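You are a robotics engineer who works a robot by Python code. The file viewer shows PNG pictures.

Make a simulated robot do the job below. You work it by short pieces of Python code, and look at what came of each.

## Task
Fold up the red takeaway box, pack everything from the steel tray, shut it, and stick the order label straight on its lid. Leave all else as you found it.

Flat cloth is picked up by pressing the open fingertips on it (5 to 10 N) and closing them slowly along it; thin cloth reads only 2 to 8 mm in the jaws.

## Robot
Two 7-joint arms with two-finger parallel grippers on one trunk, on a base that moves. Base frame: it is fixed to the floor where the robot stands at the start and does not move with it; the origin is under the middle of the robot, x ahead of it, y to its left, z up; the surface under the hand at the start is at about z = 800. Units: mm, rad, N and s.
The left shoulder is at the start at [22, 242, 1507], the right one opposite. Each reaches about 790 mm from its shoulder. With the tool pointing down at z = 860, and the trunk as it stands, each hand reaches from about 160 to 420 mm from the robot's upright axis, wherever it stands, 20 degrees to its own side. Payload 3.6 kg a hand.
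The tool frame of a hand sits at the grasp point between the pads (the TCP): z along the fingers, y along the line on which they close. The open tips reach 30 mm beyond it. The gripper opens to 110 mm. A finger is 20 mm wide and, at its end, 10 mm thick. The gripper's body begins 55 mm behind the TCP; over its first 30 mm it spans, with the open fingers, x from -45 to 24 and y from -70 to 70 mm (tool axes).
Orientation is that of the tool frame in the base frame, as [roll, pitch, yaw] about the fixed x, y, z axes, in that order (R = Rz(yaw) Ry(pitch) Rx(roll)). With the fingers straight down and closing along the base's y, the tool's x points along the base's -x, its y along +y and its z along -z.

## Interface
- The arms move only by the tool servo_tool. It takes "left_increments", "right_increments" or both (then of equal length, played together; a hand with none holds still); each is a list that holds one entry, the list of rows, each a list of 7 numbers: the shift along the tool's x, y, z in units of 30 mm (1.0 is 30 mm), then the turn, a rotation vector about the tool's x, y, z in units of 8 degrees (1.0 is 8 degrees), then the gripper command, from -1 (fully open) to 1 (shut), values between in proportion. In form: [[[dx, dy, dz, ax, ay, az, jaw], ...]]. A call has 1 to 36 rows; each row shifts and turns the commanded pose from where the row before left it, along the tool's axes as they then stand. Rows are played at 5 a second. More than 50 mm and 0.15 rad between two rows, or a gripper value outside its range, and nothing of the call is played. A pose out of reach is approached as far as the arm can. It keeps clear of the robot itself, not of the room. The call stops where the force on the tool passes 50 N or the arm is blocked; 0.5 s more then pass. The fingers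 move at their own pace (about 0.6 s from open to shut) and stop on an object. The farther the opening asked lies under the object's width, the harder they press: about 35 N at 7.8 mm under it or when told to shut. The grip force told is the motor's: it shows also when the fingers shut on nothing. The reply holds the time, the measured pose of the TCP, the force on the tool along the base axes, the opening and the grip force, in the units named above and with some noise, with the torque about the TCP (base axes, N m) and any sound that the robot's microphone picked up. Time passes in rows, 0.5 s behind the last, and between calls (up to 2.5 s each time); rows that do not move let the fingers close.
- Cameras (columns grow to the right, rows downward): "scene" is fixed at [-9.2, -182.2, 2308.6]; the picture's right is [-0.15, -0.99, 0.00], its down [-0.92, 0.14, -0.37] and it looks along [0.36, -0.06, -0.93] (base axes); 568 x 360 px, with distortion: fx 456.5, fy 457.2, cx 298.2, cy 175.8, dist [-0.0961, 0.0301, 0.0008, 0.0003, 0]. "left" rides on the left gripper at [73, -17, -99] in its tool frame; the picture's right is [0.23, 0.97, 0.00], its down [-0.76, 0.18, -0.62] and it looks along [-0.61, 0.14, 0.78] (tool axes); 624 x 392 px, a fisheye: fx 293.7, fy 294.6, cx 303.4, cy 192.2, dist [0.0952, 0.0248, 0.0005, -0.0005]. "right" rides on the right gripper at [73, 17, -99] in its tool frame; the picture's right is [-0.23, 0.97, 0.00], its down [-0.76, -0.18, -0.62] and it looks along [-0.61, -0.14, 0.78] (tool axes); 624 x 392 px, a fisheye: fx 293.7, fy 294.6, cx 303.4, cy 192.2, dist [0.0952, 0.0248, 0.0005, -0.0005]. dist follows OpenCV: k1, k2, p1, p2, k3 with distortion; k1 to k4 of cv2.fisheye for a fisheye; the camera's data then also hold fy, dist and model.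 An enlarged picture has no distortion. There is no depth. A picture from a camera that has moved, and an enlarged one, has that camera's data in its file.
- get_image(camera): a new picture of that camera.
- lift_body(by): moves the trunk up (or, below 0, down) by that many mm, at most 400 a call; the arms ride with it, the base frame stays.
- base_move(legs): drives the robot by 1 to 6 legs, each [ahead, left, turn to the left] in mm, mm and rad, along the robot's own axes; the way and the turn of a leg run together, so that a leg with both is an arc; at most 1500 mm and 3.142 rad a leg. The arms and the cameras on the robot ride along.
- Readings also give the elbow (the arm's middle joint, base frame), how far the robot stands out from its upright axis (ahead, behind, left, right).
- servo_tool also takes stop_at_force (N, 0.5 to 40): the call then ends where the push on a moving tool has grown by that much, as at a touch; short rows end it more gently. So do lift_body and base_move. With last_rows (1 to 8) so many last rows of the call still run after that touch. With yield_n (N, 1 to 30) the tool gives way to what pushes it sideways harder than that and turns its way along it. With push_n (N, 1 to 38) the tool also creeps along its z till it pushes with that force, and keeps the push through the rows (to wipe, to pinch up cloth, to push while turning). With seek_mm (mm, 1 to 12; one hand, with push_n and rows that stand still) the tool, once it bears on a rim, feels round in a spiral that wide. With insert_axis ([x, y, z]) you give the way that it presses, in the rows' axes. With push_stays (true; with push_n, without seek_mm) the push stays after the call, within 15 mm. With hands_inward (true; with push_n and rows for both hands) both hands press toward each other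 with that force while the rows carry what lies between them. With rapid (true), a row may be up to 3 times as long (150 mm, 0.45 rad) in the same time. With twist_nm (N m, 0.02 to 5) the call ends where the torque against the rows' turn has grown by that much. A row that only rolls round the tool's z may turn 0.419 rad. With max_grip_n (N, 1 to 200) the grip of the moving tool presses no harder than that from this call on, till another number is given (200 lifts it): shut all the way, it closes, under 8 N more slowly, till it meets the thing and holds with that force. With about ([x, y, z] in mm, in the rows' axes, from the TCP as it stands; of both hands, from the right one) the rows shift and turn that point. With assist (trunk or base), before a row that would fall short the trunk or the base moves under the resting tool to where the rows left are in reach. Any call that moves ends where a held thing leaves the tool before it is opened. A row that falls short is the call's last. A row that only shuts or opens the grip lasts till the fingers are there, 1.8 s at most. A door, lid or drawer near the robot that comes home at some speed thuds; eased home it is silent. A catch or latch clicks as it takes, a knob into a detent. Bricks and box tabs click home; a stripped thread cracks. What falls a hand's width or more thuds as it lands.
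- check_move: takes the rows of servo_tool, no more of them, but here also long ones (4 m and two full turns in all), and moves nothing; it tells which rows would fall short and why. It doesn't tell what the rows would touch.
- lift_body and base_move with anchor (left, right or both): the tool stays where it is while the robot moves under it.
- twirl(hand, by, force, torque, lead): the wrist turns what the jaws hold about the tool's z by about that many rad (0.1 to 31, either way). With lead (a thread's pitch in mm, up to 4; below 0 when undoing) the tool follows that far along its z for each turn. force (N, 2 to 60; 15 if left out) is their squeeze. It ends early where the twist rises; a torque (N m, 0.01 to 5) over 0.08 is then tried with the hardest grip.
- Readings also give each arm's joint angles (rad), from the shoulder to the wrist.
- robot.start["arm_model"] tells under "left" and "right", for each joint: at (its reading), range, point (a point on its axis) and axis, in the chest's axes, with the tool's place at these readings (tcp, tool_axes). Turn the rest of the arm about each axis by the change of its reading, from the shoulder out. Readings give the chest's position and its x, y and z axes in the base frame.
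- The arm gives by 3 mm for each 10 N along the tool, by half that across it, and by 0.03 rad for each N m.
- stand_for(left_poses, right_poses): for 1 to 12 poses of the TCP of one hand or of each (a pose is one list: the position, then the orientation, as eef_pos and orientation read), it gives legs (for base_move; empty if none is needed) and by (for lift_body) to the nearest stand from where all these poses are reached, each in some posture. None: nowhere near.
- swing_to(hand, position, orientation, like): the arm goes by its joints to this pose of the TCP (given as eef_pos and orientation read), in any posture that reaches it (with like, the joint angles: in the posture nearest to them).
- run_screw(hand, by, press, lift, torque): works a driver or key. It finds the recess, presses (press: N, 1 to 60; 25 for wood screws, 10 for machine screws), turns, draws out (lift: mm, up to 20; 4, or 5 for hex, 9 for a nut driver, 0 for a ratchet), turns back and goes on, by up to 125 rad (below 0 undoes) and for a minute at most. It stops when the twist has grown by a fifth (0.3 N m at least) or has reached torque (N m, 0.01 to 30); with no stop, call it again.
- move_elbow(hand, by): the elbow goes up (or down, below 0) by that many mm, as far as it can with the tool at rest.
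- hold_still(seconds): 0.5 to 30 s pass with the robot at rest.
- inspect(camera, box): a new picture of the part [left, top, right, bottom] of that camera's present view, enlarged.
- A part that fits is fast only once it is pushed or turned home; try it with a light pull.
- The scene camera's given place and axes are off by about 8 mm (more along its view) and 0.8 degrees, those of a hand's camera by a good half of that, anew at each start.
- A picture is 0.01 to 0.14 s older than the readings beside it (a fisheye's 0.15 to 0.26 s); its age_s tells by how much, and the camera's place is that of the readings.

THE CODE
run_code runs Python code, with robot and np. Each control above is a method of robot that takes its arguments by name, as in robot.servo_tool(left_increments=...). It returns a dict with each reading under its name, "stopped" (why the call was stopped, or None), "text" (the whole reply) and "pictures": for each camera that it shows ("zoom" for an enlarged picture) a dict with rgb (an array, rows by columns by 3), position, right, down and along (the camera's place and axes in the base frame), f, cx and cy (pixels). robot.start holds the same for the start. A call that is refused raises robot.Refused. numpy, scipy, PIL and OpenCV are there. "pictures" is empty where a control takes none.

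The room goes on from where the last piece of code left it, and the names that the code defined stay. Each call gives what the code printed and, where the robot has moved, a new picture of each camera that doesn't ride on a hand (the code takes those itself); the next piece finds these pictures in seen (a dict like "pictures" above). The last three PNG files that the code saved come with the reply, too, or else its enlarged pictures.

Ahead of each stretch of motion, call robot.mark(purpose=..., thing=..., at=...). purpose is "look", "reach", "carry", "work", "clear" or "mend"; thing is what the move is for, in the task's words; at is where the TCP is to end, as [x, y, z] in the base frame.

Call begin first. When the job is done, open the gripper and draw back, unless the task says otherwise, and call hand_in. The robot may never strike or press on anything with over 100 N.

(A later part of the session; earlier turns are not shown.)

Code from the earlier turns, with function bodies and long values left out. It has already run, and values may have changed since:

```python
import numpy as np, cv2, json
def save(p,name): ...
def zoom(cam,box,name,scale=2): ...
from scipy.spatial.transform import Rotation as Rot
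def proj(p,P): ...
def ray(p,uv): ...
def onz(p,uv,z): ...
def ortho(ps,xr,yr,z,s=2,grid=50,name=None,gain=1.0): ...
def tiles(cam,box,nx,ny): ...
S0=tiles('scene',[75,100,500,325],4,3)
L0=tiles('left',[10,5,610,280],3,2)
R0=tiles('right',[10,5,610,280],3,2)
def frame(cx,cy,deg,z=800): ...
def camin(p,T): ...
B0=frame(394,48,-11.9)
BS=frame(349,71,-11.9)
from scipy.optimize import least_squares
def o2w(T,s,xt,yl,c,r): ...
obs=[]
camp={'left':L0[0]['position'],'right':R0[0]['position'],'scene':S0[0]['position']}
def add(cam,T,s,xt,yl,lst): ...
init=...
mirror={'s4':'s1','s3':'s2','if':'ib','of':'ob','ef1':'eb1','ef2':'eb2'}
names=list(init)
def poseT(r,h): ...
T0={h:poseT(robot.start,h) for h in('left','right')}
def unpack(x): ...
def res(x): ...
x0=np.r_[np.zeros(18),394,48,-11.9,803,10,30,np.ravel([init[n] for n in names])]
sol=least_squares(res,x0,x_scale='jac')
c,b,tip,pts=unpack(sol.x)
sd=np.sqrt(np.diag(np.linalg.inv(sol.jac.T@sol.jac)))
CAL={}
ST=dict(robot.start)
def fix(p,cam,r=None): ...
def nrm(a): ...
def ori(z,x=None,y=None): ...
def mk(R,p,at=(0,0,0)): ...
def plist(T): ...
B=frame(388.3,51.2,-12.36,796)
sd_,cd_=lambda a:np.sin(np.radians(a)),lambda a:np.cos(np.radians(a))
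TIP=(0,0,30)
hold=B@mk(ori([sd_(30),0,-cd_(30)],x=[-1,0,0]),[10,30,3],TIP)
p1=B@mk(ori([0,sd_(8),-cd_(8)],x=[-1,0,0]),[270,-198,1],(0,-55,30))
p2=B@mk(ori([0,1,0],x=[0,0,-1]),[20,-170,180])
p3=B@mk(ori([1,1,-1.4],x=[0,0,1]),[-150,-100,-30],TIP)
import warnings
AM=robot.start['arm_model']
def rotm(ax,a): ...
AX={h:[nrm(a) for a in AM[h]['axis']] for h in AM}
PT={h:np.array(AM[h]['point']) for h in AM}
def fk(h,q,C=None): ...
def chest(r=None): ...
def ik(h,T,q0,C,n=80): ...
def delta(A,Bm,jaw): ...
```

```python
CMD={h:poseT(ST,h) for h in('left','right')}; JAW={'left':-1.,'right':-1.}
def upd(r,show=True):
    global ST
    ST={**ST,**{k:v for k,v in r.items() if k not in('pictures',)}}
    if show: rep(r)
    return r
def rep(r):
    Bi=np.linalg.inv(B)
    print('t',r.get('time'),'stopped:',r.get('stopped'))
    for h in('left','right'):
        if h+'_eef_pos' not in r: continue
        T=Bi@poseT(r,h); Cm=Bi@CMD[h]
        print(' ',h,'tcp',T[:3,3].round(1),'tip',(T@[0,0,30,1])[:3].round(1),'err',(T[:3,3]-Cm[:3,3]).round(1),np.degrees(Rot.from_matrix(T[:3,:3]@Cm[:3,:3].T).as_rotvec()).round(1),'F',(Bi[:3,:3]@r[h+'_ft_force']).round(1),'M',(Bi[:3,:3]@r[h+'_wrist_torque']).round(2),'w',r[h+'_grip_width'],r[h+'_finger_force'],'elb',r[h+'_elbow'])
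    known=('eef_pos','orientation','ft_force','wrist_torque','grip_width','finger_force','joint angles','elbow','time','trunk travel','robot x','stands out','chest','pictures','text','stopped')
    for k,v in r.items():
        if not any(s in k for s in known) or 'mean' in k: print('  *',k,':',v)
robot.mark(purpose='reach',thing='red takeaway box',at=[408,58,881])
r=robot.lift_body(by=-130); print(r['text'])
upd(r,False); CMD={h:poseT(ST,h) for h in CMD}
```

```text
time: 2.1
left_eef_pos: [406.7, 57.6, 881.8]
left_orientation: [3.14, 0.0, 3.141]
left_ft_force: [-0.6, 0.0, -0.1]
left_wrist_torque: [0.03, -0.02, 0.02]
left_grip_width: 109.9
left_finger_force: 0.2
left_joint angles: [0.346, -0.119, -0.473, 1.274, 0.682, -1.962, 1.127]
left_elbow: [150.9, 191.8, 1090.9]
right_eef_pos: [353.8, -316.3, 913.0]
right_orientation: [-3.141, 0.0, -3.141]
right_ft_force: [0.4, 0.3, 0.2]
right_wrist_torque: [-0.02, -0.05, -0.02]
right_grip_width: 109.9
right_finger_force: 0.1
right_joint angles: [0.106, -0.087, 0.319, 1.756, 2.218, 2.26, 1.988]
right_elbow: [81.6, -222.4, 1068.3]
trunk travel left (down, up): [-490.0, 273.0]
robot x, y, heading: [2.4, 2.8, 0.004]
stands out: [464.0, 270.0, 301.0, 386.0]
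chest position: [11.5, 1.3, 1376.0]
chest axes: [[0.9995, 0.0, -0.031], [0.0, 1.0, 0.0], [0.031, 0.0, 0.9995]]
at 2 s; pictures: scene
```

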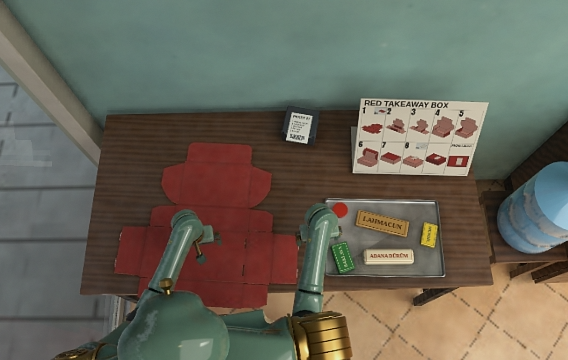

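```python
def pic(cam):
    return fix(robot.get_image(camera=cam)['pictures'][cam],cam)
def ftiles(cam,box,nx,ny): return [fix(p,cam) for p in tiles(cam,box,nx,ny)]
L1=tiles('left',[10,5,610,280],3,2); R1=tiles('right',[10,5,610,280],3,2); ST1=dict(ST)
ortho([camin(fix(p,'left'),B) for p in L1],(-110,200),(-220,230),2.8,s=3.2,grid=20,name='o1.png',gain=1.5)
ortho([camin(fix(p,'right'),B) for p in R1],(-60,270),(-400,0),2.8,s=3.2,grid=20,name='o2.png',gain=1.5)
zoom('scene',[100,255,320,355],'z1.png',2.2)
```

```text
at 2 s; pictures: o1.png, o2.png, z1.png
```

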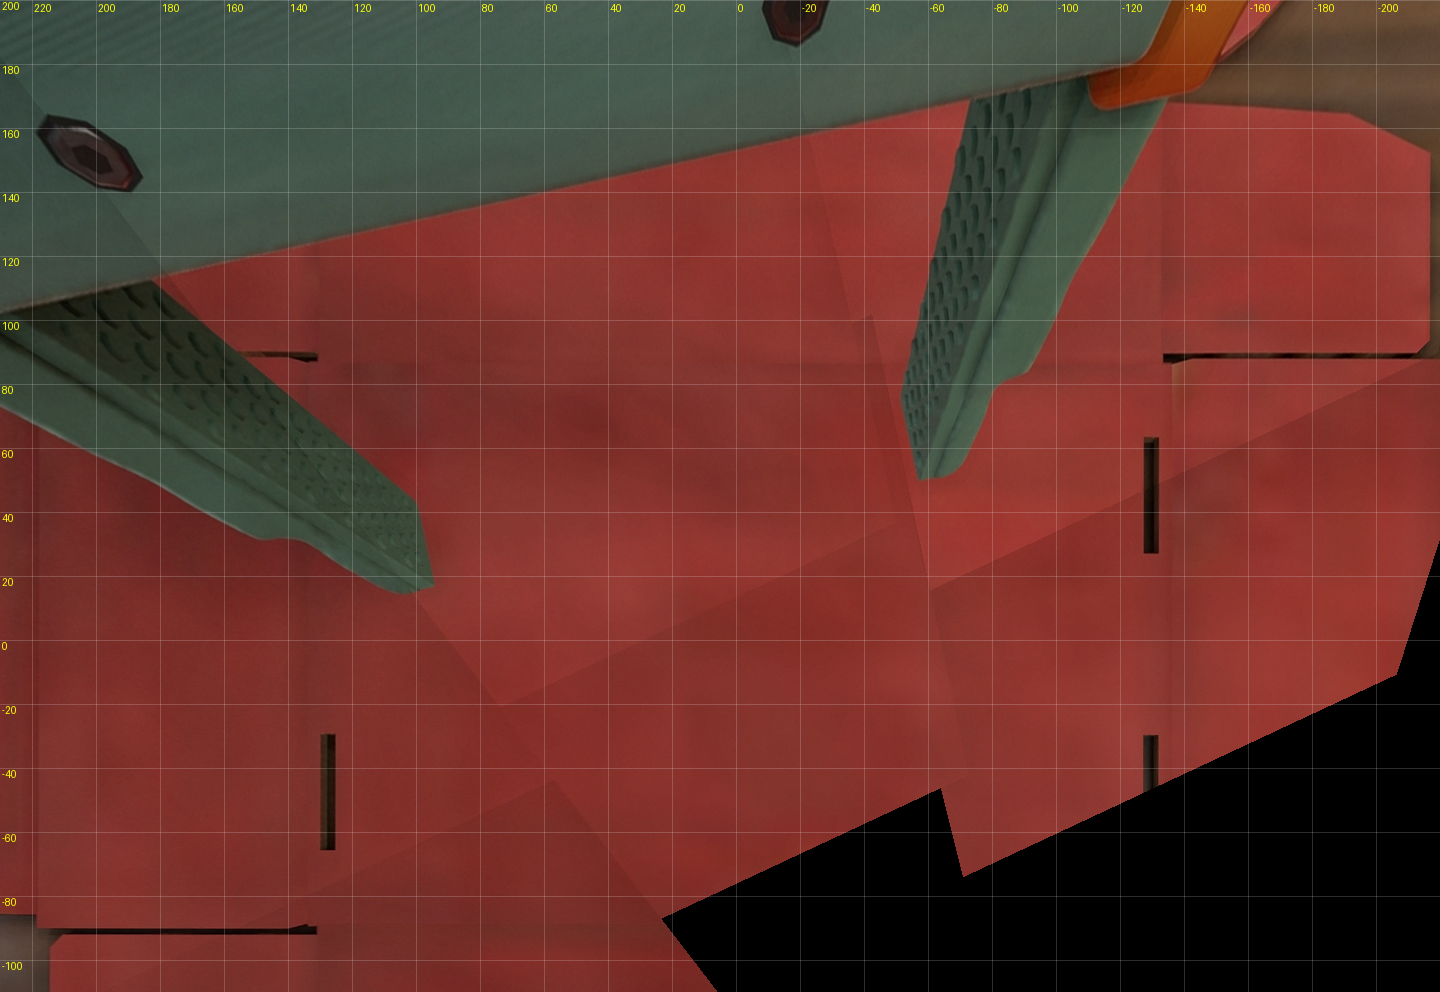

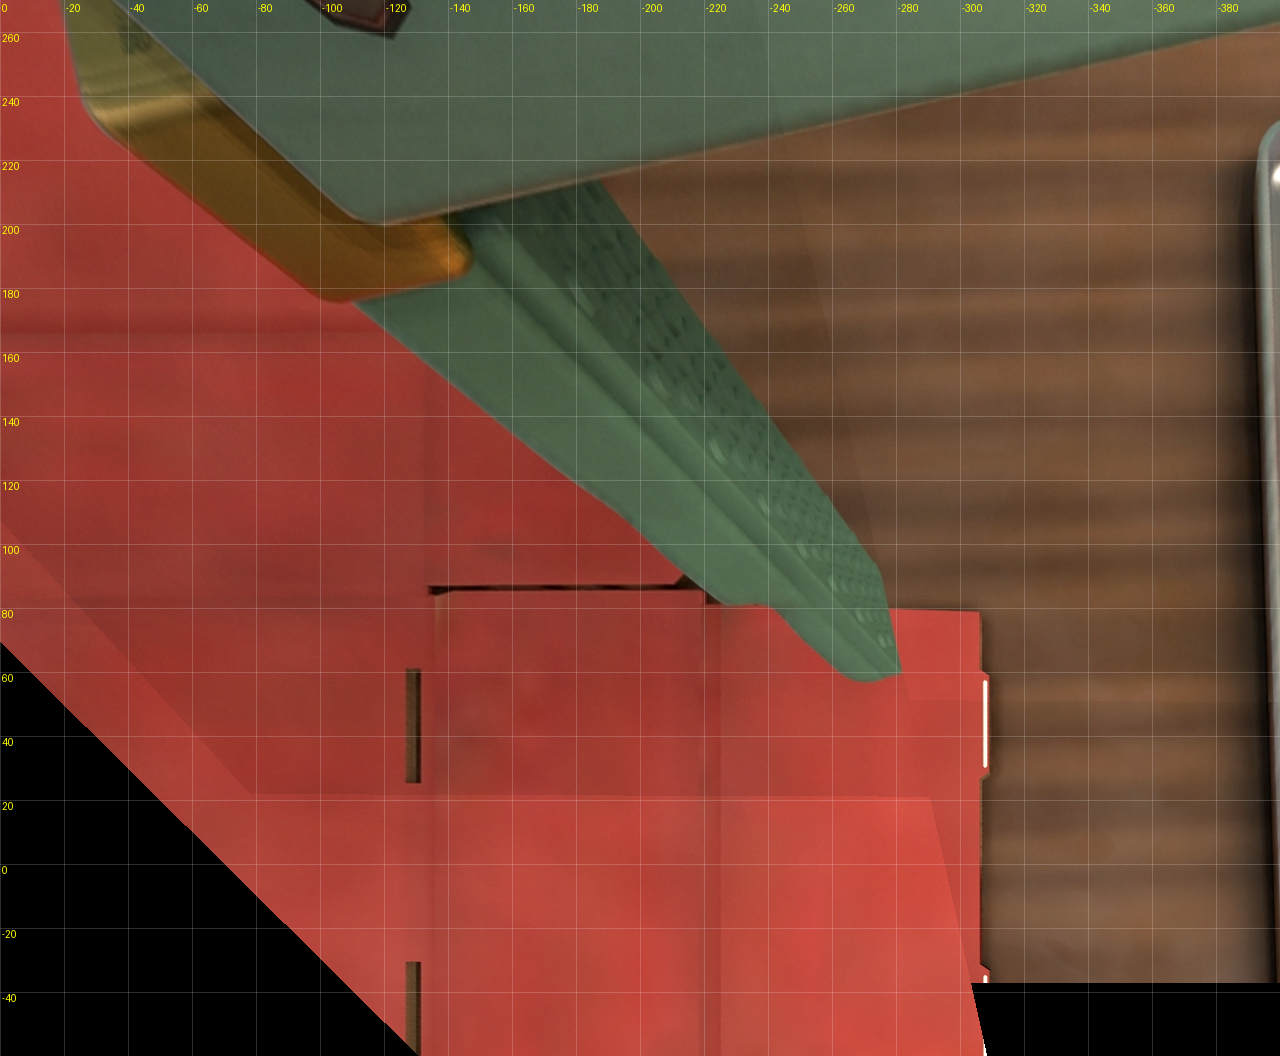

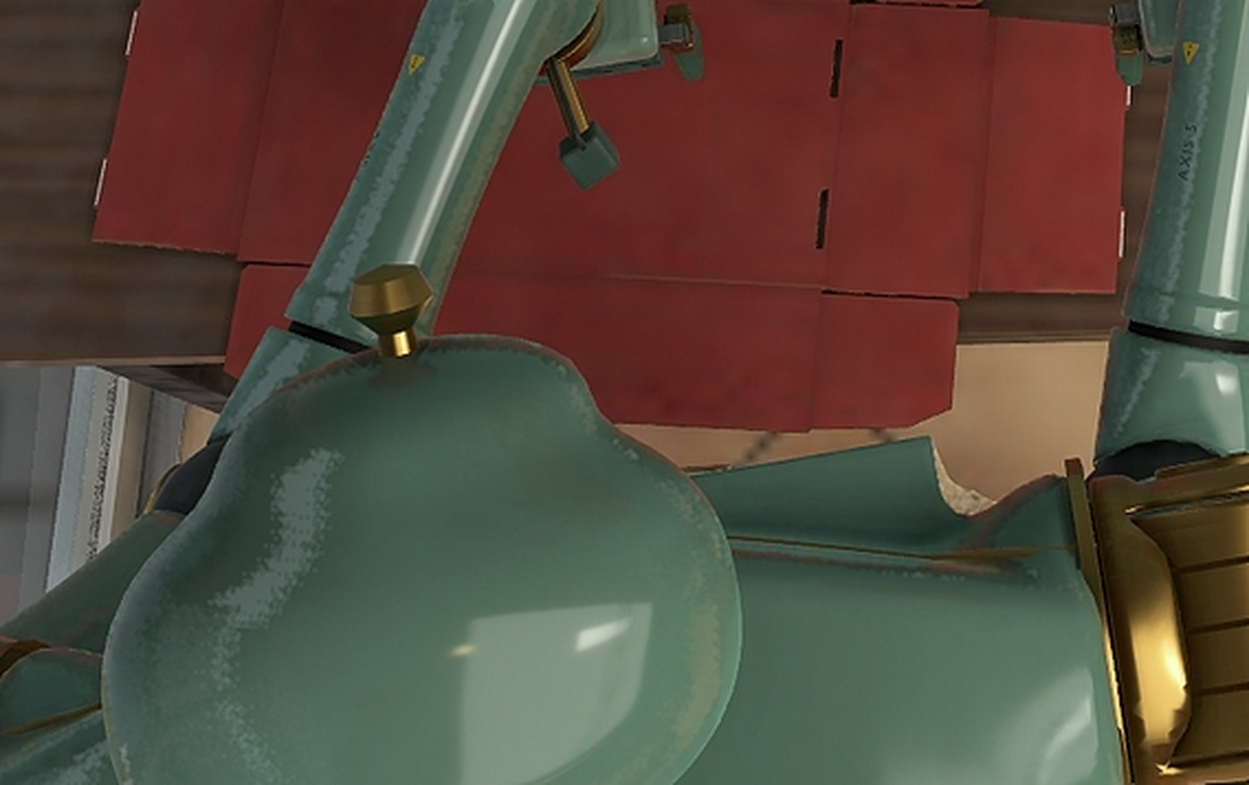

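```python
# observations kept as directions in each camera's carrier frame
NOM={h:T0[h][:3,:3].T@(camp[h]-T0[h][:3,3]) for h in('left','right')}
OB=[]
for cam,n,side,d in obs:
    if cam=='scene': OB.append((cam,np.eye(4),n,side,d))
    else: OB.append((cam,T0[cam],n,side,T0[cam][:3,:3].T@d))
NOM['scene']=camp['scene']
def add2(cam,r,T,z,s,xt,yl,lst):
    H=poseT(r,cam); pos=H[:3,:3]@(NOM[cam]+CAL[cam][0])+H[:3,3]
    for n,side,c_,r_ in lst:
        d=nrm((T@np.array([xt-r_/s,yl-c_/s,z,1]))[:3]-pos)
        OB.append((cam,H,n,side,CAL[cam][1].T@H[:3,:3].T@d))
add2('left',ST1,B,2.8,3.2,200,230,[('s1',-1,1151,437),('s2',-1,1151,553),('s3',-1,1151,735.5),('s3',1,328,734),('s4',1,327.5,850),('of',1,36,928),('eb1',-1,1431,153),('eb2',-1,1350,113)])
add2('right',ST1,B,2.8,3.2,270,0,[('s1',-1,413,668.5),('s2',-1,413,783),('s3',-1,413,962),('ib',-1,981,612),('ob',-1,706,590)])
def res2(x):
    c,b,tip,pts=unpack(x); T=frame(b[0],b[1],b[2],b[3]); out=[]
    for cam,H,n,side,d in OB:
        if n.startswith('tip'):
            P=np.array([tip[0]*(1 if n=='tipA' else -1),55*side,tip[1]]); sg=0.004
        else:
            uv=pts[n] if n in pts else pts[mirror[n]]*[-1,1]
            P=(np.linalg.inv(H)@T@np.array([uv[0],uv[1]*side,0,1]))[:3]; sg=0.0003 if cam=='scene' else 0.0015
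        e=nrm(P-NOM[cam]-c[cam][0])
        out+=list((e-Rot.from_rotvec(c[cam][1]).apply(d))/sg)
    for k,(sp,sr) in {'left':(4.5,.007),'right':(4.5,.007),'scene':(12,.014)}.items():
        out+=list(c[k][0]/sp)+list(c[k][1]/sr)
    out+=[(tip[0]-10)/1,(tip[1]-30)/1.,(b[3]-803)/8]
    return np.array(out)
sol=least_squares(res2,sol.x,x_scale='jac'); c,b,tip,pts=unpack(sol.x)
print('rms',np.sqrt(np.mean(sol.fun**2)))
for k in c: print(k,c[k][0],np.degrees(c[k][1]))
print(b,tip); print(pts)
for k in c: CAL[k]=(c[k][0],Rot.from_rotvec(c[k][1]).as_matrix())
B=frame(b[0],b[1],b[2],b[3]-3)
robot.mark(purpose='reach',thing='red takeaway box',at=[407,58,882])
r=robot.lift_body(by=-200,anchor='both'); print(r['text'])
upd(r,False); CMD={h:poseT(ST,h) for h in CMD}
```

```text
rms 0.7216610788067394
left [ 3.34  4.75 -5.78] [0.2  0.98 0.8 ]
right [-2.88  3.21  7.91] [-0.47  0.51 -0.4 ]
scene [6.08 2.51 1.09] [-0.7  -0.98 -1.01]
[386.45  50.33 -12.71 799.05] [ 9.5  29.84]
{'s1': array([ 63.71, 127.  ]), 's2': array([ 28.14, 127.09]), 'ib': array([ 81.12, 304.81]), 'ob': array([ 88.2, 217.7]), 'eb1': array([151.46, 212.9 ]), 'eb2': array([163.46, 187.91]), 'fw': array([-169.32,  131.15]), 'd1': array([243.7 , 196.18]), 'd2': array([306.4 , 196.59]), 'lf': array([339.48, 123.27])}
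time: 3.1
left_eef_pos: [407.1, 57.7, 882.0]
left_orientation: [3.14, 0.0, 3.141]
left_ft_force: [0.4, 0.7, -0.1]
left_wrist_torque: [0.04, 0.02, 0.02]
left_grip_width: 109.9
left_finger_force: 0.0
left_joint angles: [0.333, -0.136, -0.442, 1.344, 0.7, -2.054, 1.154]
left_elbow: [150.2, 185.1, 1071.6]
left hand out of reach, approached as far as the arm can: row 1
right_eef_pos: [353.7, -316.1, 912.9]
right_orientation: [-3.141, 0.0, -3.141]
right_ft_force: [0.0, 1.2, -0.1]
right_wrist_torque: [-0.02, 0.0, 0.0]
right_grip_width: 109.9
right_finger_force: 0.0
right_joint angles: [0.105, -0.059, 0.29, 1.813, 2.176, 2.365, 1.948]
right_elbow: [79.7, -231.4, 1049.9]
trunk travel left (down, up): [-473.0, 290.0]
robot x, y, heading: [2.4, 2.8, 0.004]
stands out: [464.0, 270.0, 302.0, 385.0]
chest position: [13.1, -0.4, 1359.3]
chest axes: [[0.9993, 0.0, -0.0372], [0.0, 1.0, 0.0], [0.0372, 0.0, 0.9993]]
at 3 s; pictures: scene
```

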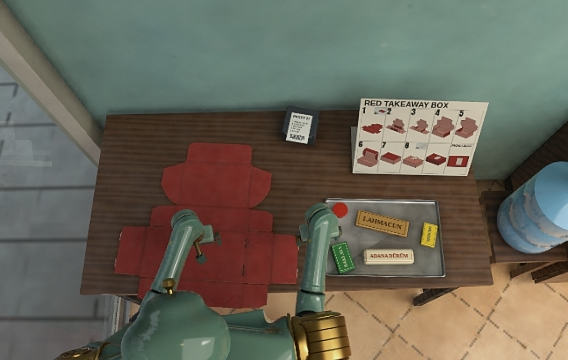

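```python
from scipy.spatial.transform import Slerp, RotationSpline
from scipy.interpolate import PchipInterpolator, CubicSpline
def chk(h,Ts,jaw=-1,start=None):
    rows=[]; A=CMD[h] if start is None else start
    for T in Ts: rows.append(delta(A,T,jaw)); A=T
    return robot.check_move(**{h+'_increments':[rows]})['text']
def tr(T,d,F=None):
    T=T.copy(); T[:3,3]+= np.array(d,float) if F is None else F[:3,:3]@np.array(d,float); return T
for dz in(30,60,120,200):
    print('L up',dz,chk('left',[tr(CMD['left'],[0,0,dz])])); print('R up',dz,chk('right',[tr(CMD['right'],[0,0,dz])]))
hold=B@mk(ori([sd_(30),0,-cd_(30)],x=[-1,0,0]),[10,55,3],TIP)
print(chk('left',[hold])); print(chk('left',[hold,tr(hold,[0,0,180])]))
hv=B@mk(ori([0,0,-1],x=[-1,0,0]),[5,55,3],TIP)
print(chk('left',[hv])); print(chk('left',[hv,tr(hv,[0,0,180])]))
for pitch in(0,10,20,30):
    p1=B@mk(Rot.from_euler('y',-pitch,degrees=True).as_matrix()@ori([0,sd_(6),-cd_(6)],x=[-1,0,0]),[255,-198,1],(0,-55,30))
    print(pitch,chk('right',[p1]))
```

```text
L up 30 every row is in reach
R up 30 every row is in reach
L up 60 every row is in reach
R up 60 every row is in reach
L up 120 every row is in reach
R up 120 every row is in reach
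L up 200 every row is in reach
R up 200 right hand would fall short: row 1 (row 1: joint 5, 6 at its end (1 is at the shoulder); short by 21.0 mm and 0.0 rad; another posture of the arm reaches the last pose; with assist the robot looks for a place from which the rows are in reach)
every row is in reach
every row is in reach
every row is in reach
every row is in reach
0 right hand would fall short: row 1 (row 1: the arm is stretched; short by 70.0 mm and 0.052 rad; the last pose is in reach with the trunk moved by -200.0 mm; with assist the robot looks for a place from which the rows are in reach)
10 right hand would fall short: row 1 (row 1: joint 7 at its end (1 is at the shoulder); short by 40.0 mm and 0.035 rad; the last pose is in reach with the trunk moved by -150.0 mm; with assist the robot looks for a place from which the rows are in reach)
20 right hand would fall short: row 1 (row 1: joint 7 at its end (1 is at the shoulder); short by 16.0 mm and 0.017 rad; the last pose is in reach with the trunk moved by -100.0 mm; with assist the robot looks for a place from which the rows are in reach)
30 right hand would fall short: row 1 (row 1: the arm would meet the robot's body; short by 43.0 mm and 0.087 rad; another posture of the arm reaches the last pose; with assist the robot looks for a place from which the rows are in reach)
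at 3 s; pictures: scene
```

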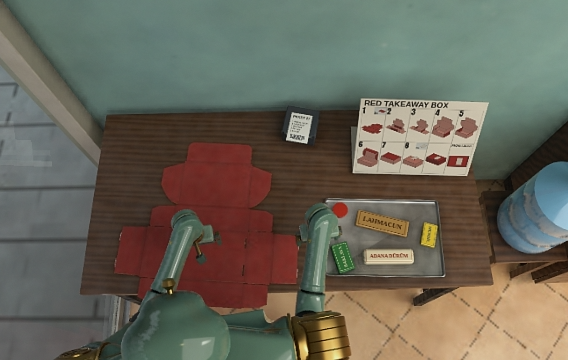

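```python
def chest_at(z):
    lean=0.0054+0.026*((1506-z)/130)**1.7
    C=np.eye(4); C[:3,:3]=rotm([0,1,0],lean); C[:3,3]=[1.7+380*(np.sin(lean)-.0054),0,z]; return C
def rabout(ax,deg,p):
    T=np.eye(4); T[:3,:3]=rotm(nrm(ax),np.radians(deg)); T[:3,3]=np.array(p,float)-T[:3,:3]@np.array(p,float); return T
def sols(h,T,C,n=60,seed=0):
    rng=np.random.default_rng(seed); rg=np.array(AM[h]['range']); out=[]
    for i in range(n):
        q,e,p=ik(h,T,rng.uniform(rg[:,0]*.8,rg[:,1]*.8),C)
        if e<1: out.append((q,p[3]))
    return out
def interp(A,Bm,n):
    s=Slerp([0,1],Rot.from_matrix([A[:3,:3],Bm[:3,:3]])); out=[]
    for t in np.linspace(0,1,n+1)[1:]:
        T=np.eye(4); T[:3,:3]=s(t).as_matrix(); T[:3,3]=A[:3,3]*(1-t)+Bm[:3,3]*t; out.append(T)
    return out
def track(h,keys,q,C,lab=None):
    A=fk(h,q,C)[0]
    for i,T in enumerate(keys):
        em=0
        for Tm in interp(A,T,8):
            q,e,p=ik(h,Tm,q,C); em=max(em,e)
        print(lab[i] if lab else i,q.round(2),'err',round(em,1),'elb',p[3].round(0),'wr',p[5].round(0)); A=T
    return q
C=chest_at(1220)
def scoop(tau,al,xs=-1,pitch=0,u=255):
    return mk(Rot.from_euler('y',-pitch,degrees=True).as_matrix()@ori([0,sd_(tau),-cd_(tau)],x=[xs,0,0]),[u,-123.3-73*cd_(al),1+73*sd_(al)],(0,55*xs,30))
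def fork(K,de,r=30,u=255,xs=-1):
    T=mk(ori([0,cd_(de),-sd_(de)],x=[xs,0,0]),[u,-123.3-r*cd_(de),1.5+r*sd_(de)],TIP)
    return rabout([0,-1,0],K,[86,0,1.5])@T
keys=[scoop(6,0),scoop(45,55),fork(0,38),fork(30,15),fork(60,0),fork(90,-10),fork(112,-15)]
q=track('right',[B@k for k in keys],ST['right_joint angles'],C)
for q,e in sorted(sols('right',B@keys[0],C),key=lambda a:(np.sign(a[0][5]),a[1][2]))[::3]: print(q.round(2),e.round())
```

```text
0 [ 0.98 -0.26  0.34  0.75  2.22  1.89  2.73] err 0.1 elb [ 310. -170. 1046.] wr [ 599. -166. 1022.]
1 [ 0.92 -0.22  0.56  1.1   2.57  2.27  2.34] err 0.0 elb [ 300. -189. 1025.] wr [ 573. -281. 1051.]
2 [ 0.92 -0.13  0.78  0.78  2.75  1.98  2.24] err 0.3 elb [ 301. -221. 1021.] wr [ 565. -318.  951.]
3 [ 0.81 -0.26  0.98  1.15  2.83  2.37  1.51] err 0.1 elb [ 270. -184.  994.] wr [ 501. -350.  938.]
4 [ 0.68 -0.28  0.87  1.34  2.83  2.83  0.81] err 1.0 elb [ 241. -176.  972.] wr [ 471. -351.  944.]
5 [ 0.49 -0.37  0.7   1.7   2.83  2.83  0.4 ] err 58.7 elb [ 191. -146.  951.] wr [ 419. -322.  977.]
6 [ 0.26 -0.37  0.52  1.95  2.83  2.83  0.07] err 70.5 elb [ 130. -142.  930.] wr [ 365. -299.  992.]
[ 0.96 -0.11 -0.07  0.75  0.7  -1.92  0.98] [ 312. -205. 1038.]
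[ 0.96 -0.14 -0.01  0.75  0.64 -1.92  0.95] [ 312. -199. 1038.]
[ 0.98 -0.04 -0.27  0.75  0.89 -1.9   1.05] [ 315. -222. 1039.]
[ 0.99 -0.27  0.36  0.75  0.26 -1.89  0.79] [ 311. -168. 1047.]
[ 1.02 -0.33  0.55  0.75  0.07 -1.85  0.7 ] [ 311. -155. 1054.]
[ 1.31  0.23 -1.54  0.75  1.85 -1.43  1.15] [ 350. -285. 1109.]
[ 1.54  0.16 -2.21  0.75  2.39 -1.13  0.99] [ 365. -269. 1159.]
[ 1.62 -0.35  2.52  0.75 -1.94 -1.08  0.28] [ 356. -150. 1178.]
[ 1.02 -0.33  0.54  0.75  2.04  1.85  2.68] [ 311. -155. 1054.]
[ 1.14  0.18 -1.03  0.75 -2.64  1.66 -2.97] [ 335. -273. 1073.]
[ 1.48  0.2  -2.03  0.75 -1.58  1.21 -2.75] [ 362. -277. 1146.]
[ 1.62 -0.35  2.52  0.75  0.62  1.08  2.84] [ 356. -150. 1178.]
at 3 s; pictures: none, as the robot has not moved
```

```python
C=chest_at(1210)
q=track('right',[B@k for k in keys],np.array([1.0,0.1,-0.6,0.8,1.1,-1.8,1.1]),C)
print()
for T,nm in((hold,'tilted'),(hv,'vertical')):
  for Cz in (chest(),C):
    print(nm,Cz[2,3])
    for q,e in sorted([s for s in sols('left',T,Cz,40) if s[0][5]<0],key=lambda a:a[1][2])[::2]: print(q.round(2),e.round())
```

```text
0 [ 1.02  0.08 -0.56  0.81  1.17 -1.89  1.17] err 0.0 elb [ 322. -250. 1035.] wr [ 599. -166. 1022.]
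1 [ 0.85  0.21 -0.21  1.14  1.64 -1.87  1.01] err 0.0 elb [ 289. -301. 1001.] wr [ 573. -281. 1051.]
2 [ 0.8   0.19 -0.1   0.85  1.63 -1.7   0.6 ] err 0.3 elb [ 279. -298.  990.] wr [ 565. -318.  951.]
3 [ 0.55  0.16  0.13  1.2   1.94 -1.7   0.11] err 0.0 elb [ 217. -296.  942.] wr [ 501. -350.  938.]
4 [ 0.44  0.13  0.2   1.38  2.24 -1.91 -0.27] err 0.3 elb [ 189. -286.  926.] wr [ 470. -351.  944.]
5 [ 0.32  0.11  0.19  1.64  2.41 -2.12 -0.55] err 0.1 elb [ 153. -282.  911.] wr [ 431. -339.  966.]
6 [ 0.19  0.08  0.2   1.85  2.43 -2.25 -0.77] err 0.1 elb [ 113. -272.  901.] wr [ 387. -324.  979.]

tilted 1359.3
[ 0.08  0.21 -0.65  1.54  0.27 -1.15  0.81] [  70.  289. 1051.]
[-0.1  -0.28 -0.06  1.54  0.1  -1.07  0.09] [  21.  153. 1058.]
[-0.1  -0.36  0.03  1.54  0.07 -1.05 -0.03] [  22.  131. 1066.]
[-0.1  -0.37  0.04  1.54  0.07 -1.04 -0.04] [  22.  129. 1066.]
[-0.1  -0.37  0.04  1.54  0.07 -1.04 -0.04] [  22.  129. 1066.]
[ 0.37  0.43 -1.14  1.55  0.38 -1.15  1.27] [ 140.  348. 1084.]
[ 0.89  0.45 -1.9   1.54  0.48 -1.07  1.87] [ 247.  354. 1160.]
[ 1.18  0.28 -2.37  1.54  0.5  -0.98  2.28] [ 302.  309. 1214.]
tilted 1210.0
[-0.02  0.   -0.41  2.12  0.42 -1.79  0.71] [ 49. 231. 895.]
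[ 0.22  0.37 -0.74  2.12  0.63 -1.82  1.19] [115. 335. 914.]
[-0.13 -0.36 -0.19  2.12  0.23 -1.68  0.26] [ 20. 127. 919.]
[-0.13 -0.37 -0.18  2.12  0.22 -1.67  0.24] [ 20. 124. 921.]
[-0.13 -0.37 -0.18  2.12  0.22 -1.67  0.25] [ 20. 124. 921.]
[ 1.21  0.63 -1.87  2.12  0.82 -1.52  2.01] [ 297.  402. 1078.]
vertical 1359.3
[ 0.29 -0.08 -0.37  1.25  0.6  -1.83  0.73] [ 137.  207. 1065.]
[ 0.27 -0.14 -0.28  1.25  0.51 -1.83  0.66] [ 132.  191. 1066.]
[ 0.24 -0.33  0.01  1.25  0.22 -1.77  0.42] [ 122.  140. 1076.]
[ 0.25 -0.37  0.06  1.25  0.17 -1.75  0.38] [ 122.  131. 1079.]
[ 0.25 -0.37  0.06  1.25  0.16 -1.75  0.38] [ 122.  131. 1079.]
[ 0.92  0.32 -1.67  1.25  1.36 -1.3   1.23] [ 267.  313. 1164.]
[ 1.36  0.07 -2.52  1.25  1.78 -0.68  1.23] [ 329.  248. 1259.]
vertical 1210.0
[ 0.33 -0.07 -0.39  1.82  1.29 -2.83  1.45] [156. 208. 911.]
[ 0.26 -0.32 -0.19  1.82  0.84 -2.7   1.03] [134. 140. 921.]
[ 0.26 -0.33 -0.18  1.82  0.82 -2.69  1.01] [133. 136. 922.]
[ 0.25 -0.37 -0.14  1.82  0.73 -2.65  0.93] [130. 125. 926.]
[ 0.48  0.19 -0.66  1.82  1.49 -2.63  1.62] [195. 282. 928.]
[ 1.01  0.51 -1.37  1.82  1.59 -1.91  1.64] [ 290.  369. 1035.]
[ 1.89  0.17 -2.51  1.82  1.77 -0.75  1.52] [ 370.  276. 1249.]
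at 3 s; pictures: none, as the robot has not moved
```

```python
pre=tr(B@scoop(6,0),[-10,-12,170],B)
q1,e,p=ik('right',pre,[1.6,0.12,-1.0,0.6,1.5,-1.9,1.15],chest()); print(q1,e,p[3],plist(pre))
q0=np.array(ST['right_joint angles'])
for t in np.linspace(0,1,11):
    T,p,a=fk('right',q0*(1-t)+q1*t,chest()); print(T[:3,3].round(),T[:3,2],(T@[0,55,30,1])[:3].round(),(T@[0,-55,30,1])[:3].round(),(T@[73,17,-99,1])[:3].round())
```

```text
[ 1.13  0.18 -0.99  0.72  1.53 -1.73  1.17] 0.05093614529001985 [ 316.32 -272.58 1229.34] [590.9540355153954, -156.47746215434026, 1002.6333755542389, 3.0368728984701336, 0.0, 2.9197265925244187]
[ 353. -316.  914.] [ 0. -0. -1.] [ 354. -261.  884.] [ 353. -371.  884.] [ 280. -299. 1013.]
[ 429. -351.  938.] [ 0.19 -0.36 -0.91] [ 415. -315.  889.] [ 455. -408.  933.] [ 338. -330. 1020.]
[ 517. -358.  995.] [ 0.47 -0.58 -0.67] [ 501. -353.  934.] [ 561. -398. 1015.] [ 411. -346. 1058.]
[ 599. -326. 1069.] [ 0.75 -0.58 -0.33] [ 594. -353. 1013.] [ 650. -333. 1105.] [ 486. -330. 1119.]
[ 659. -253. 1140.] [ 0.94 -0.34 -0.01] [ 673. -302. 1104.] [ 702. -225. 1176.] [ 546. -277. 1184.]
[ 687. -157. 1184.] [0.98 0.05 0.18] [ 722. -208. 1177.] [ 712. -102. 1203.] [ 579. -196. 1232.]
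[ 684.  -62. 1186.] [0.87 0.46 0.16] [ 733.  -96. 1206.] [ 688.   -1. 1175.] [ 585. -109. 1244.]
[ 661.   -1. 1145.] [ 0.66  0.74 -0.09] [ 713.   -3. 1181.] [ 649.   45. 1105.] [ 571.  -45. 1218.]
[ 631.    4. 1081.] [ 0.42  0.78 -0.46] [ 676.   37. 1111.] [ 612.   19. 1023.] [ 549.  -27. 1168.]
[ 607.  -52. 1023.] [ 0.2   0.55 -0.81] [ 637.    3. 1030.] [589. -74. 967.] [ 530.  -60. 1120.]
[ 591. -156. 1003.] [ 0.02  0.1  -0.99] [ 604. -100.  979.] [ 580. -207.  967.] [ 521. -134. 1103.]
at 3 s; pictures: none, as the robot has not moved
```

```python
def mark(purpose,thing,T): robot.mark(purpose=purpose,thing=thing,at=[round(float(v),1) for v in (T[:3,3] if np.ndim(T)==2 else T)])
def sync(hs=('left','right')):
    for h in hs: CMD[h]=poseT(ST,h)
mark('reach','red takeaway box',tr(pre,[0,0,-130]))
pl=plist(pre)
r=robot.swing_to(hand='right',position=pl[:3],orientation=pl[3:],like=[float(v) for v in q1]); upd(r,False); sync(); rep(r); print(r['right_joint angles'])
r=robot.move_elbow(hand='left',by=70); upd(r,False); sync(); rep(r); print(r['left_joint angles'],r['chest position'])
```

```text
t 8.1 stopped: None
  left tcp [19.1 12.6 85. ] tip [19.  12.6 55. ] err [0. 0. 0.] [0. 0. 0.] F [ 0.2  0.7 -0.3] M [-0.   -0.03  0.05] w 109.9 0.0 elb [150.2, 185.1, 1071.6]
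  right tcp [ 245.8 -156.9  205.2] tip [ 245.8 -153.7  175.3] err [0. 0. 0.] [0. 0. 0.] F [-0.1  0.1 -0.3] M [-0.03  0.02  0.03] w 109.9 0.2 elb [315.0, -272.6, 1228.8]
[1.122, 0.175, -0.981, 0.721, 1.515, -1.735, 1.169]
t 9.7 stopped: None
  left tcp [18.9 12.7 87.2] tip [18.9 12.8 57.2] err [0. 0. 0.] [0. 0. 0.] F [-0.6  0.3 -0.2] M [0.02 0.02 0.  ] w 109.9 0.0 elb [254.7, 291.3, 1142.7]
  right tcp [ 245.8 -156.5  205.2] tip [ 245.8 -153.3  175.3] err [0. 0. 0.] [0. 0. 0.] F [ 0.1  0.3 -0.4] M [ 0.   -0.01  0.  ] w 109.9 0.0 elb [314.7, -269.8, 1225.1]
[0.813, 0.26, -1.353, 1.353, 1.33, -1.67, 1.581] [15.2, -0.1, 1359.6]
at 10 s; pictures: scene
```

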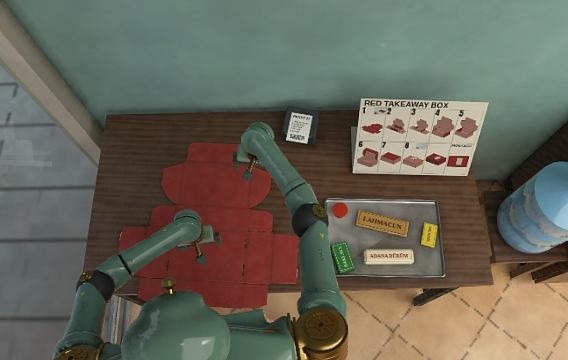

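```python
R2=tiles('right',[10,5,610,280],3,2); ST2=dict(ST)
mark('reach','red takeaway box',tr(pre,[0,0,-120]))
r=robot.lift_body(by=-120,anchor='left'); upd(r,False); sync(); rep(r); print(r['left_joint angles'],r['right_joint angles'],r['chest position'],r['chest axes'])
R3=tiles('right',[10,5,610,280],3,2); ST3=dict(ST)
ortho([camin(fix(p,'right',ST2),B) for p in R2],(100,440),(-260,180),3,s=3,grid=20,name='o1.png',gain=1.5)
ortho([camin(fix(p,'right',ST3),B) for p in R3],(140,400),(-260,60),3,s=4,grid=20,name='o2.png',gain=1.5)
```

```text
t 12.1 stopped: None
  left tcp [18.1 12.4 85.5] tip [18.  12.5 55.5] err [0. 0. 0.] [0. 0. 0.] F [ 0.3  0.5 -0.8] M [-0.03  0.02  0.  ] w 109.9 0.1 elb [304.9, 329.0, 1065.0]
  right tcp [ 245.8 -156.5   87.8] tip [ 245.8 -153.3   57.9] err [0. 0. 0.] [0. 0. 0.] F [-0.3  0.5 -0.2] M [ 0.    0.   -0.01] w 109.9 0.1 elb [318.9, -275.9, 1063.6]
[1.045, 0.372, -1.34, 1.758, 1.669, -2.023, 1.967] [1.007, 0.169, -0.656, 0.97, 1.34, -1.984, 1.299] [37.8, -0.3, 1238.9] [[0.9945, 0.0, -0.105], [0.0, 1.0, 0.0], [0.105, 0.0, 0.9945]]
at 12 s; pictures: scene, o1.png, o2.png
```

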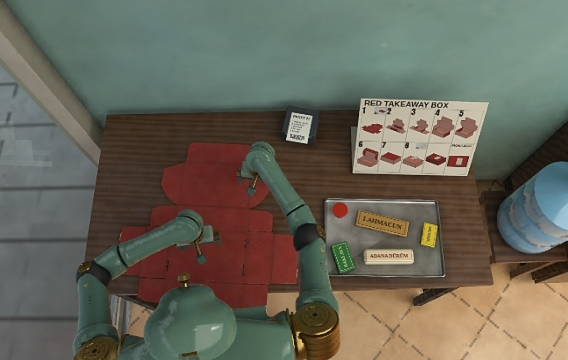

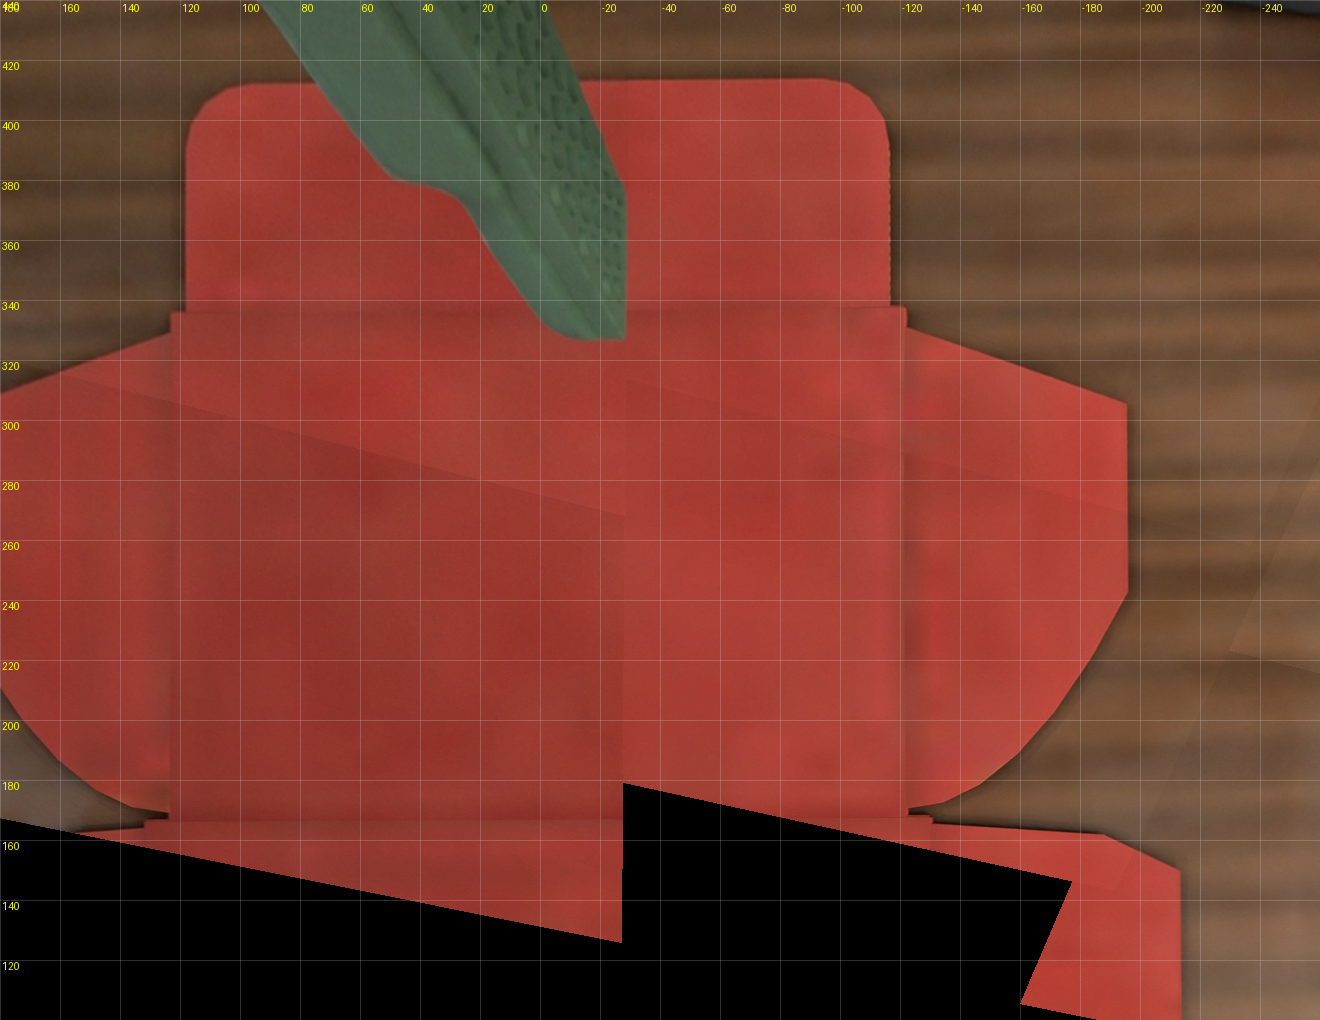

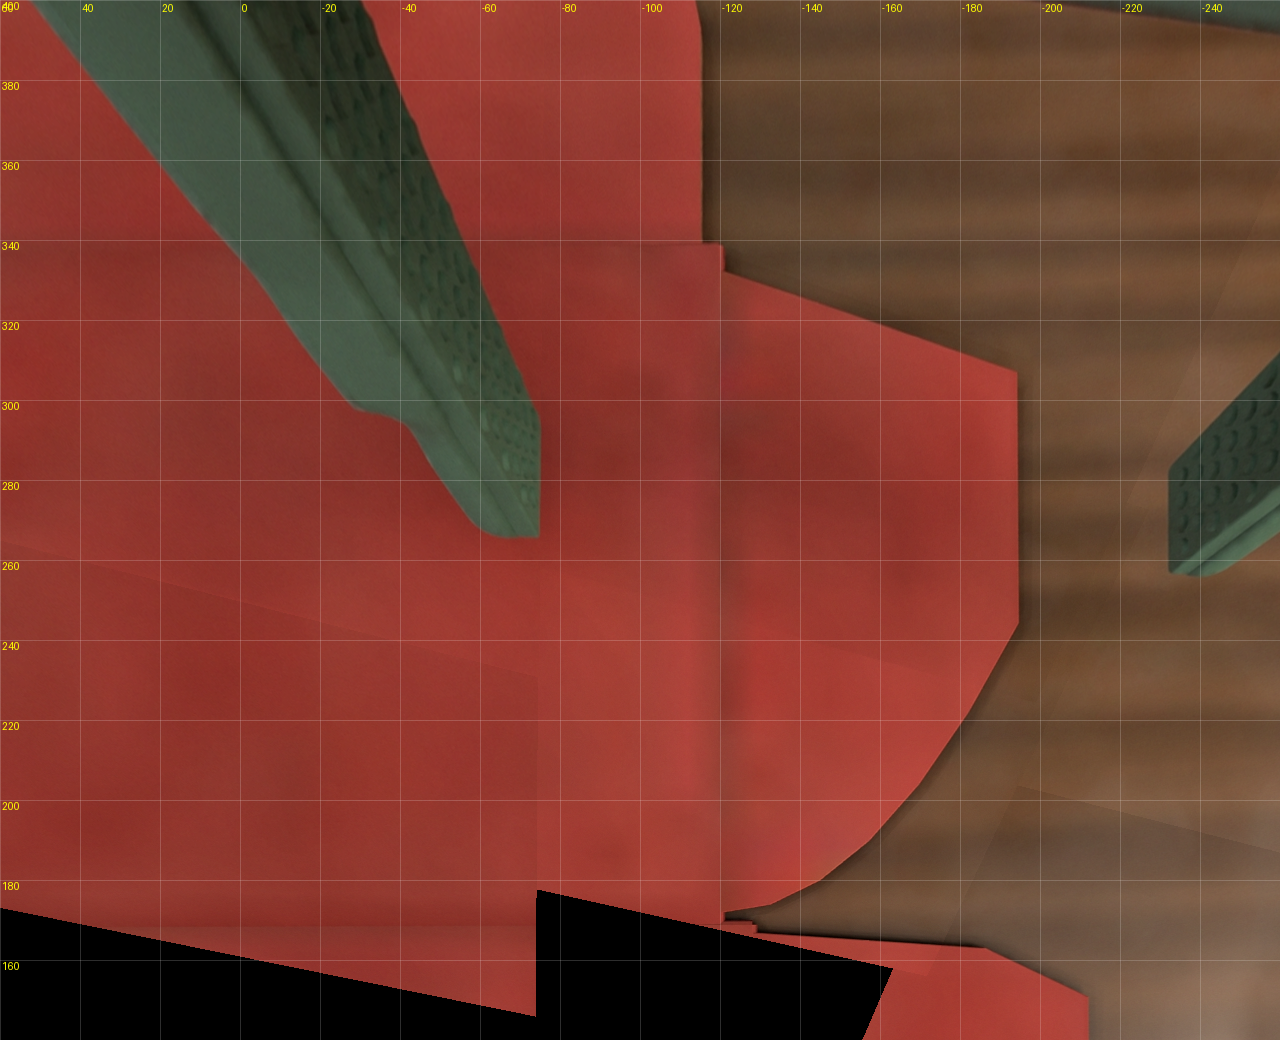

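```python
def jw(w): return float(np.clip(1-2*w/110,-1,1))
def plan(h,keys,jaws=None,v=32,w=6.0,at=(0,0,0),ease=True):
    """smooth path through keys (base frame); returns sampler and length in rows"""
    Ts=[CMD[h]]+list(keys); js=[JAW[h]]+([JAW[h]]*len(keys) if jaws is None else (list(jaws) if np.ndim(jaws) else None))if (jaws is None or np.ndim(jaws)) else None
    at=np.array(at,float); P=np.array([T[:3,:3]@at+T[:3,3] for T in Ts]); Rs=Rot.from_matrix([T[:3,:3] for T in Ts])
    d=[max(np.linalg.norm(P[i+1]-P[i])/v,np.linalg.norm(Ts[i+1][:3,3]-Ts[i][:3,3])/v,np.degrees((Rs[i].inv()*Rs[i+1]).magnitude())/w,1e-2) for i in range(len(keys))]
    t=np.r_[0,np.cumsum(d)]
    if js is None: js=list(JAW[h]+(jaws-JAW[h])*t/t[-1])
    pi=PchipInterpolator(t,P); sl=Slerp(t,Rs); L=t[-1]
    def f(s):
        tt=float(np.clip(s,0,1)*L); return mk(sl(tt).as_matrix(),pi(tt),at),float(np.interp(tt,t,js))
    return f,L
def prof(n,ease=True):
    w=np.ones(n)
    if ease and n>=4: w[0]=w[-1]=.5
    if ease and n>=8: w[0]=w[-1]=.35; w[1]=w[-2]=.75
    return np.cumsum(w)/w.sum()
def build(left=None,right=None,lj=None,rj=None,v=32,w=6.0,at=(0,0,0),ease=True,pad=0):
    pl={}
    if left is not None: pl['left']=plan('left',left,lj,v,w,at)
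    if right is not None: pl['right']=plan('right',right,rj,v,w,at)
    L=max(p[1] for p in pl.values()); n=max(1,int(np.ceil(L+(0 if not ease else 1 if L<6 else 1.8)-1e-6)))
    while True:
        out={}; ok=True
        for h,(f,_) in pl.items():
            seq=[f(s) for s in prof(n,ease)]; seq+= [seq[-1]]*pad; A=CMD[h]; rows=[]
            for T,j in seq: rows.append(delta(A,T,j)); A=T
            a=np.array(rows)
            if np.linalg.norm(a[:,:3],axis=1).max()*30>48 or np.linalg.norm(a[:,3:6],axis=1).max()*8>8.3: ok=False
            out[h]=(rows,seq)
        if ok: return out
        n+=1
def dry(**k):
    out=build(**k); n=len(next(iter(out.values()))[0])
    if n>36:
        idx=np.linspace(0,n-1,36).round().astype(int); a={}
        for h,(rows,seq) in out.items():
            A=CMD[h]; rr=[]
            for i in idx: rr.append(delta(A,seq[i][0],seq[i][1])); A=seq[i][0]
            a[h+'_increments']=[rr]
    else: a={h+'_increments':[o[0]] for h,o in out.items()}
    t=robot.check_move(**a)['text']; print('rows',n,t); return t
def go(left=None,right=None,lj=None,rj=None,v=32,w=6.0,at=(0,0,0),ease=True,pad=0,show=True,check=True,**kw):
    k=dict(left=left,right=right,lj=lj,rj=rj,v=v,w=w,at=at,ease=ease,pad=pad)
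    out=build(**k); n=len(next(iter(out.values()))[0])
    if check:
        import io,contextlib
        with contextlib.redirect_stdout(io.StringIO()): t=dry(**k)
        if 'every row' not in t: raise RuntimeError('not moved: '+t)
    m=int(np.ceil(n/36)); cuts=np.linspace(0,n,m+1).round().astype(int)
    for a,b_ in zip(cuts[:-1],cuts[1:]):
        r=robot.servo_tool(**{h+'_increments':[o[0][a:b_]] for h,o in out.items()},**kw); upd(r,False)
        for h,o in out.items(): CMD[h],JAW[h]=o[1][b_-1]
        if r['stopped']:
            if show: rep(r)
            sync(list(out)); return r
    if show: rep(r)
    return r
def holdpose(tilt,u=0,v=58,z=3,side=0):
    R=Rot.from_euler('x',side,degrees=True).as_matrix()@ori([sd_(tilt),0,-cd_(tilt)],x=[-1,0,0])
    return mk(R,[u,v,z],(10 if tilt>=0 else -10,0,30))
hp=B@holdpose(35,z=11)
sp=tr(B@scoop(6,0),[0,-5,9],B)
mark('reach','red takeaway box',hp)
r=go(left=[hp],right=[sp],at=TIP)
r=go(left=[B@holdpose(35,z=-3)],v=2,ease=False,stop_at_force=5)
print(r['text'])
```

```text
t 14.1 stopped: None
  left tcp [-8.4 57.7 39.6] tip [ 8.8 57.7 15. ] err [ 0.7 -0.3 -1.8] [-0.   0.  -0.1] F [ 0.7  0.4 -0.2] M [-0.03 -0.05 -0.01] w 109.9 0.2 elb [223.2, 413.8, 1030.1]
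  right tcp [ 254.  -149.5   44.6] tip [ 254.  -146.3   14.7] err [-1.   0.2 -1. ] [ 0.  -0.1 -0. ] F [-0.3 -0.5 -0.2] M [-0.03 -0.03 -0.02] w 109.9 0.0 elb [322.5, -253.0, 1069.9]
  * left joints allow a turn about the tool's z of : [5.585, -2.443]
  * right joints allow a turn about the tool's z of : [1.92, -4.014]
t 15.4 stopped: stopped in row 4 (left hand): the force on the tool changed by as much as was asked; the commanded pose now lies on the row's line, as far along as the tool got
  left tcp [-7.1 58.5 36.5] tip [10.1 58.6 11.8] err [1.9 0.5 9.1] [0.1 0.1 0. ] F [-0.8 -0.1  1.7] M [0.03 0.01 0.03] w 109.9 0.1 elb [219.9, 412.2, 1029.0]
  right tcp [ 253.7 -149.9   44.5] tip [ 253.8 -146.7   14.6] err [-1.3 -0.1 -1.1] [ 0.  -0.1 -0. ] F [-0.9  0.5 -1.2] M [0.01 0.03 0.02] w 109.9 0.2 elb [322.5, -253.6, 1071.6]
  * left joints allow a turn about the tool's z of : [5.585, -2.443]
time: 15.4
left_eef_pos: [392.4, 109.0, 832.5]
left_orientation: [3.14, 0.609, 2.919]
left_ft_force: [-0.8, 0.1, 1.7]
left_wrist_torque: [0.03, 0.0, 0.03]
left_grip_width: 109.9
left_finger_force: 0.1
left_joint angles: [0.759, 0.665, -1.471, 2.082, 0.586, -1.546, 1.744]
left_elbow: [219.9, 412.2, 1029.0]
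right_eef_pos: [601.0, -151.7, 840.5]
right_orientation: [3.036, 0.001, 2.919]
right_ft_force: [-0.8, 0.7, -1.2]
right_wrist_torque: [0.02, 0.03, 0.02]
right_grip_width: 109.9
right_finger_force: 0.2
right_joint angles: [1.04, 0.099, -0.688, 0.721, 1.222, -1.754, 1.107]
right_elbow: [322.5, -253.6, 1071.6]
left joints allow a turn about the tool's z of: [5.585, -2.443]
trunk travel left (down, up): [-353.0, 410.0]
robot x, y, heading: [2.4, 2.8, 0.004]
stands out: [655.0, 270.0, 475.0, 329.0]
chest position: [37.7, 0.2, 1239.1]
chest axes: [[0.9945, 0.0, -0.1044], [0.0, 1.0, 0.0], [0.1044, 0.0, 0.9945]]
stopped in row 4 (left hand): the force on the tool changed by as much as was asked; the commanded pose now lies on the row's line, as far along as the tool got
at 15 s; pictures: scene
```

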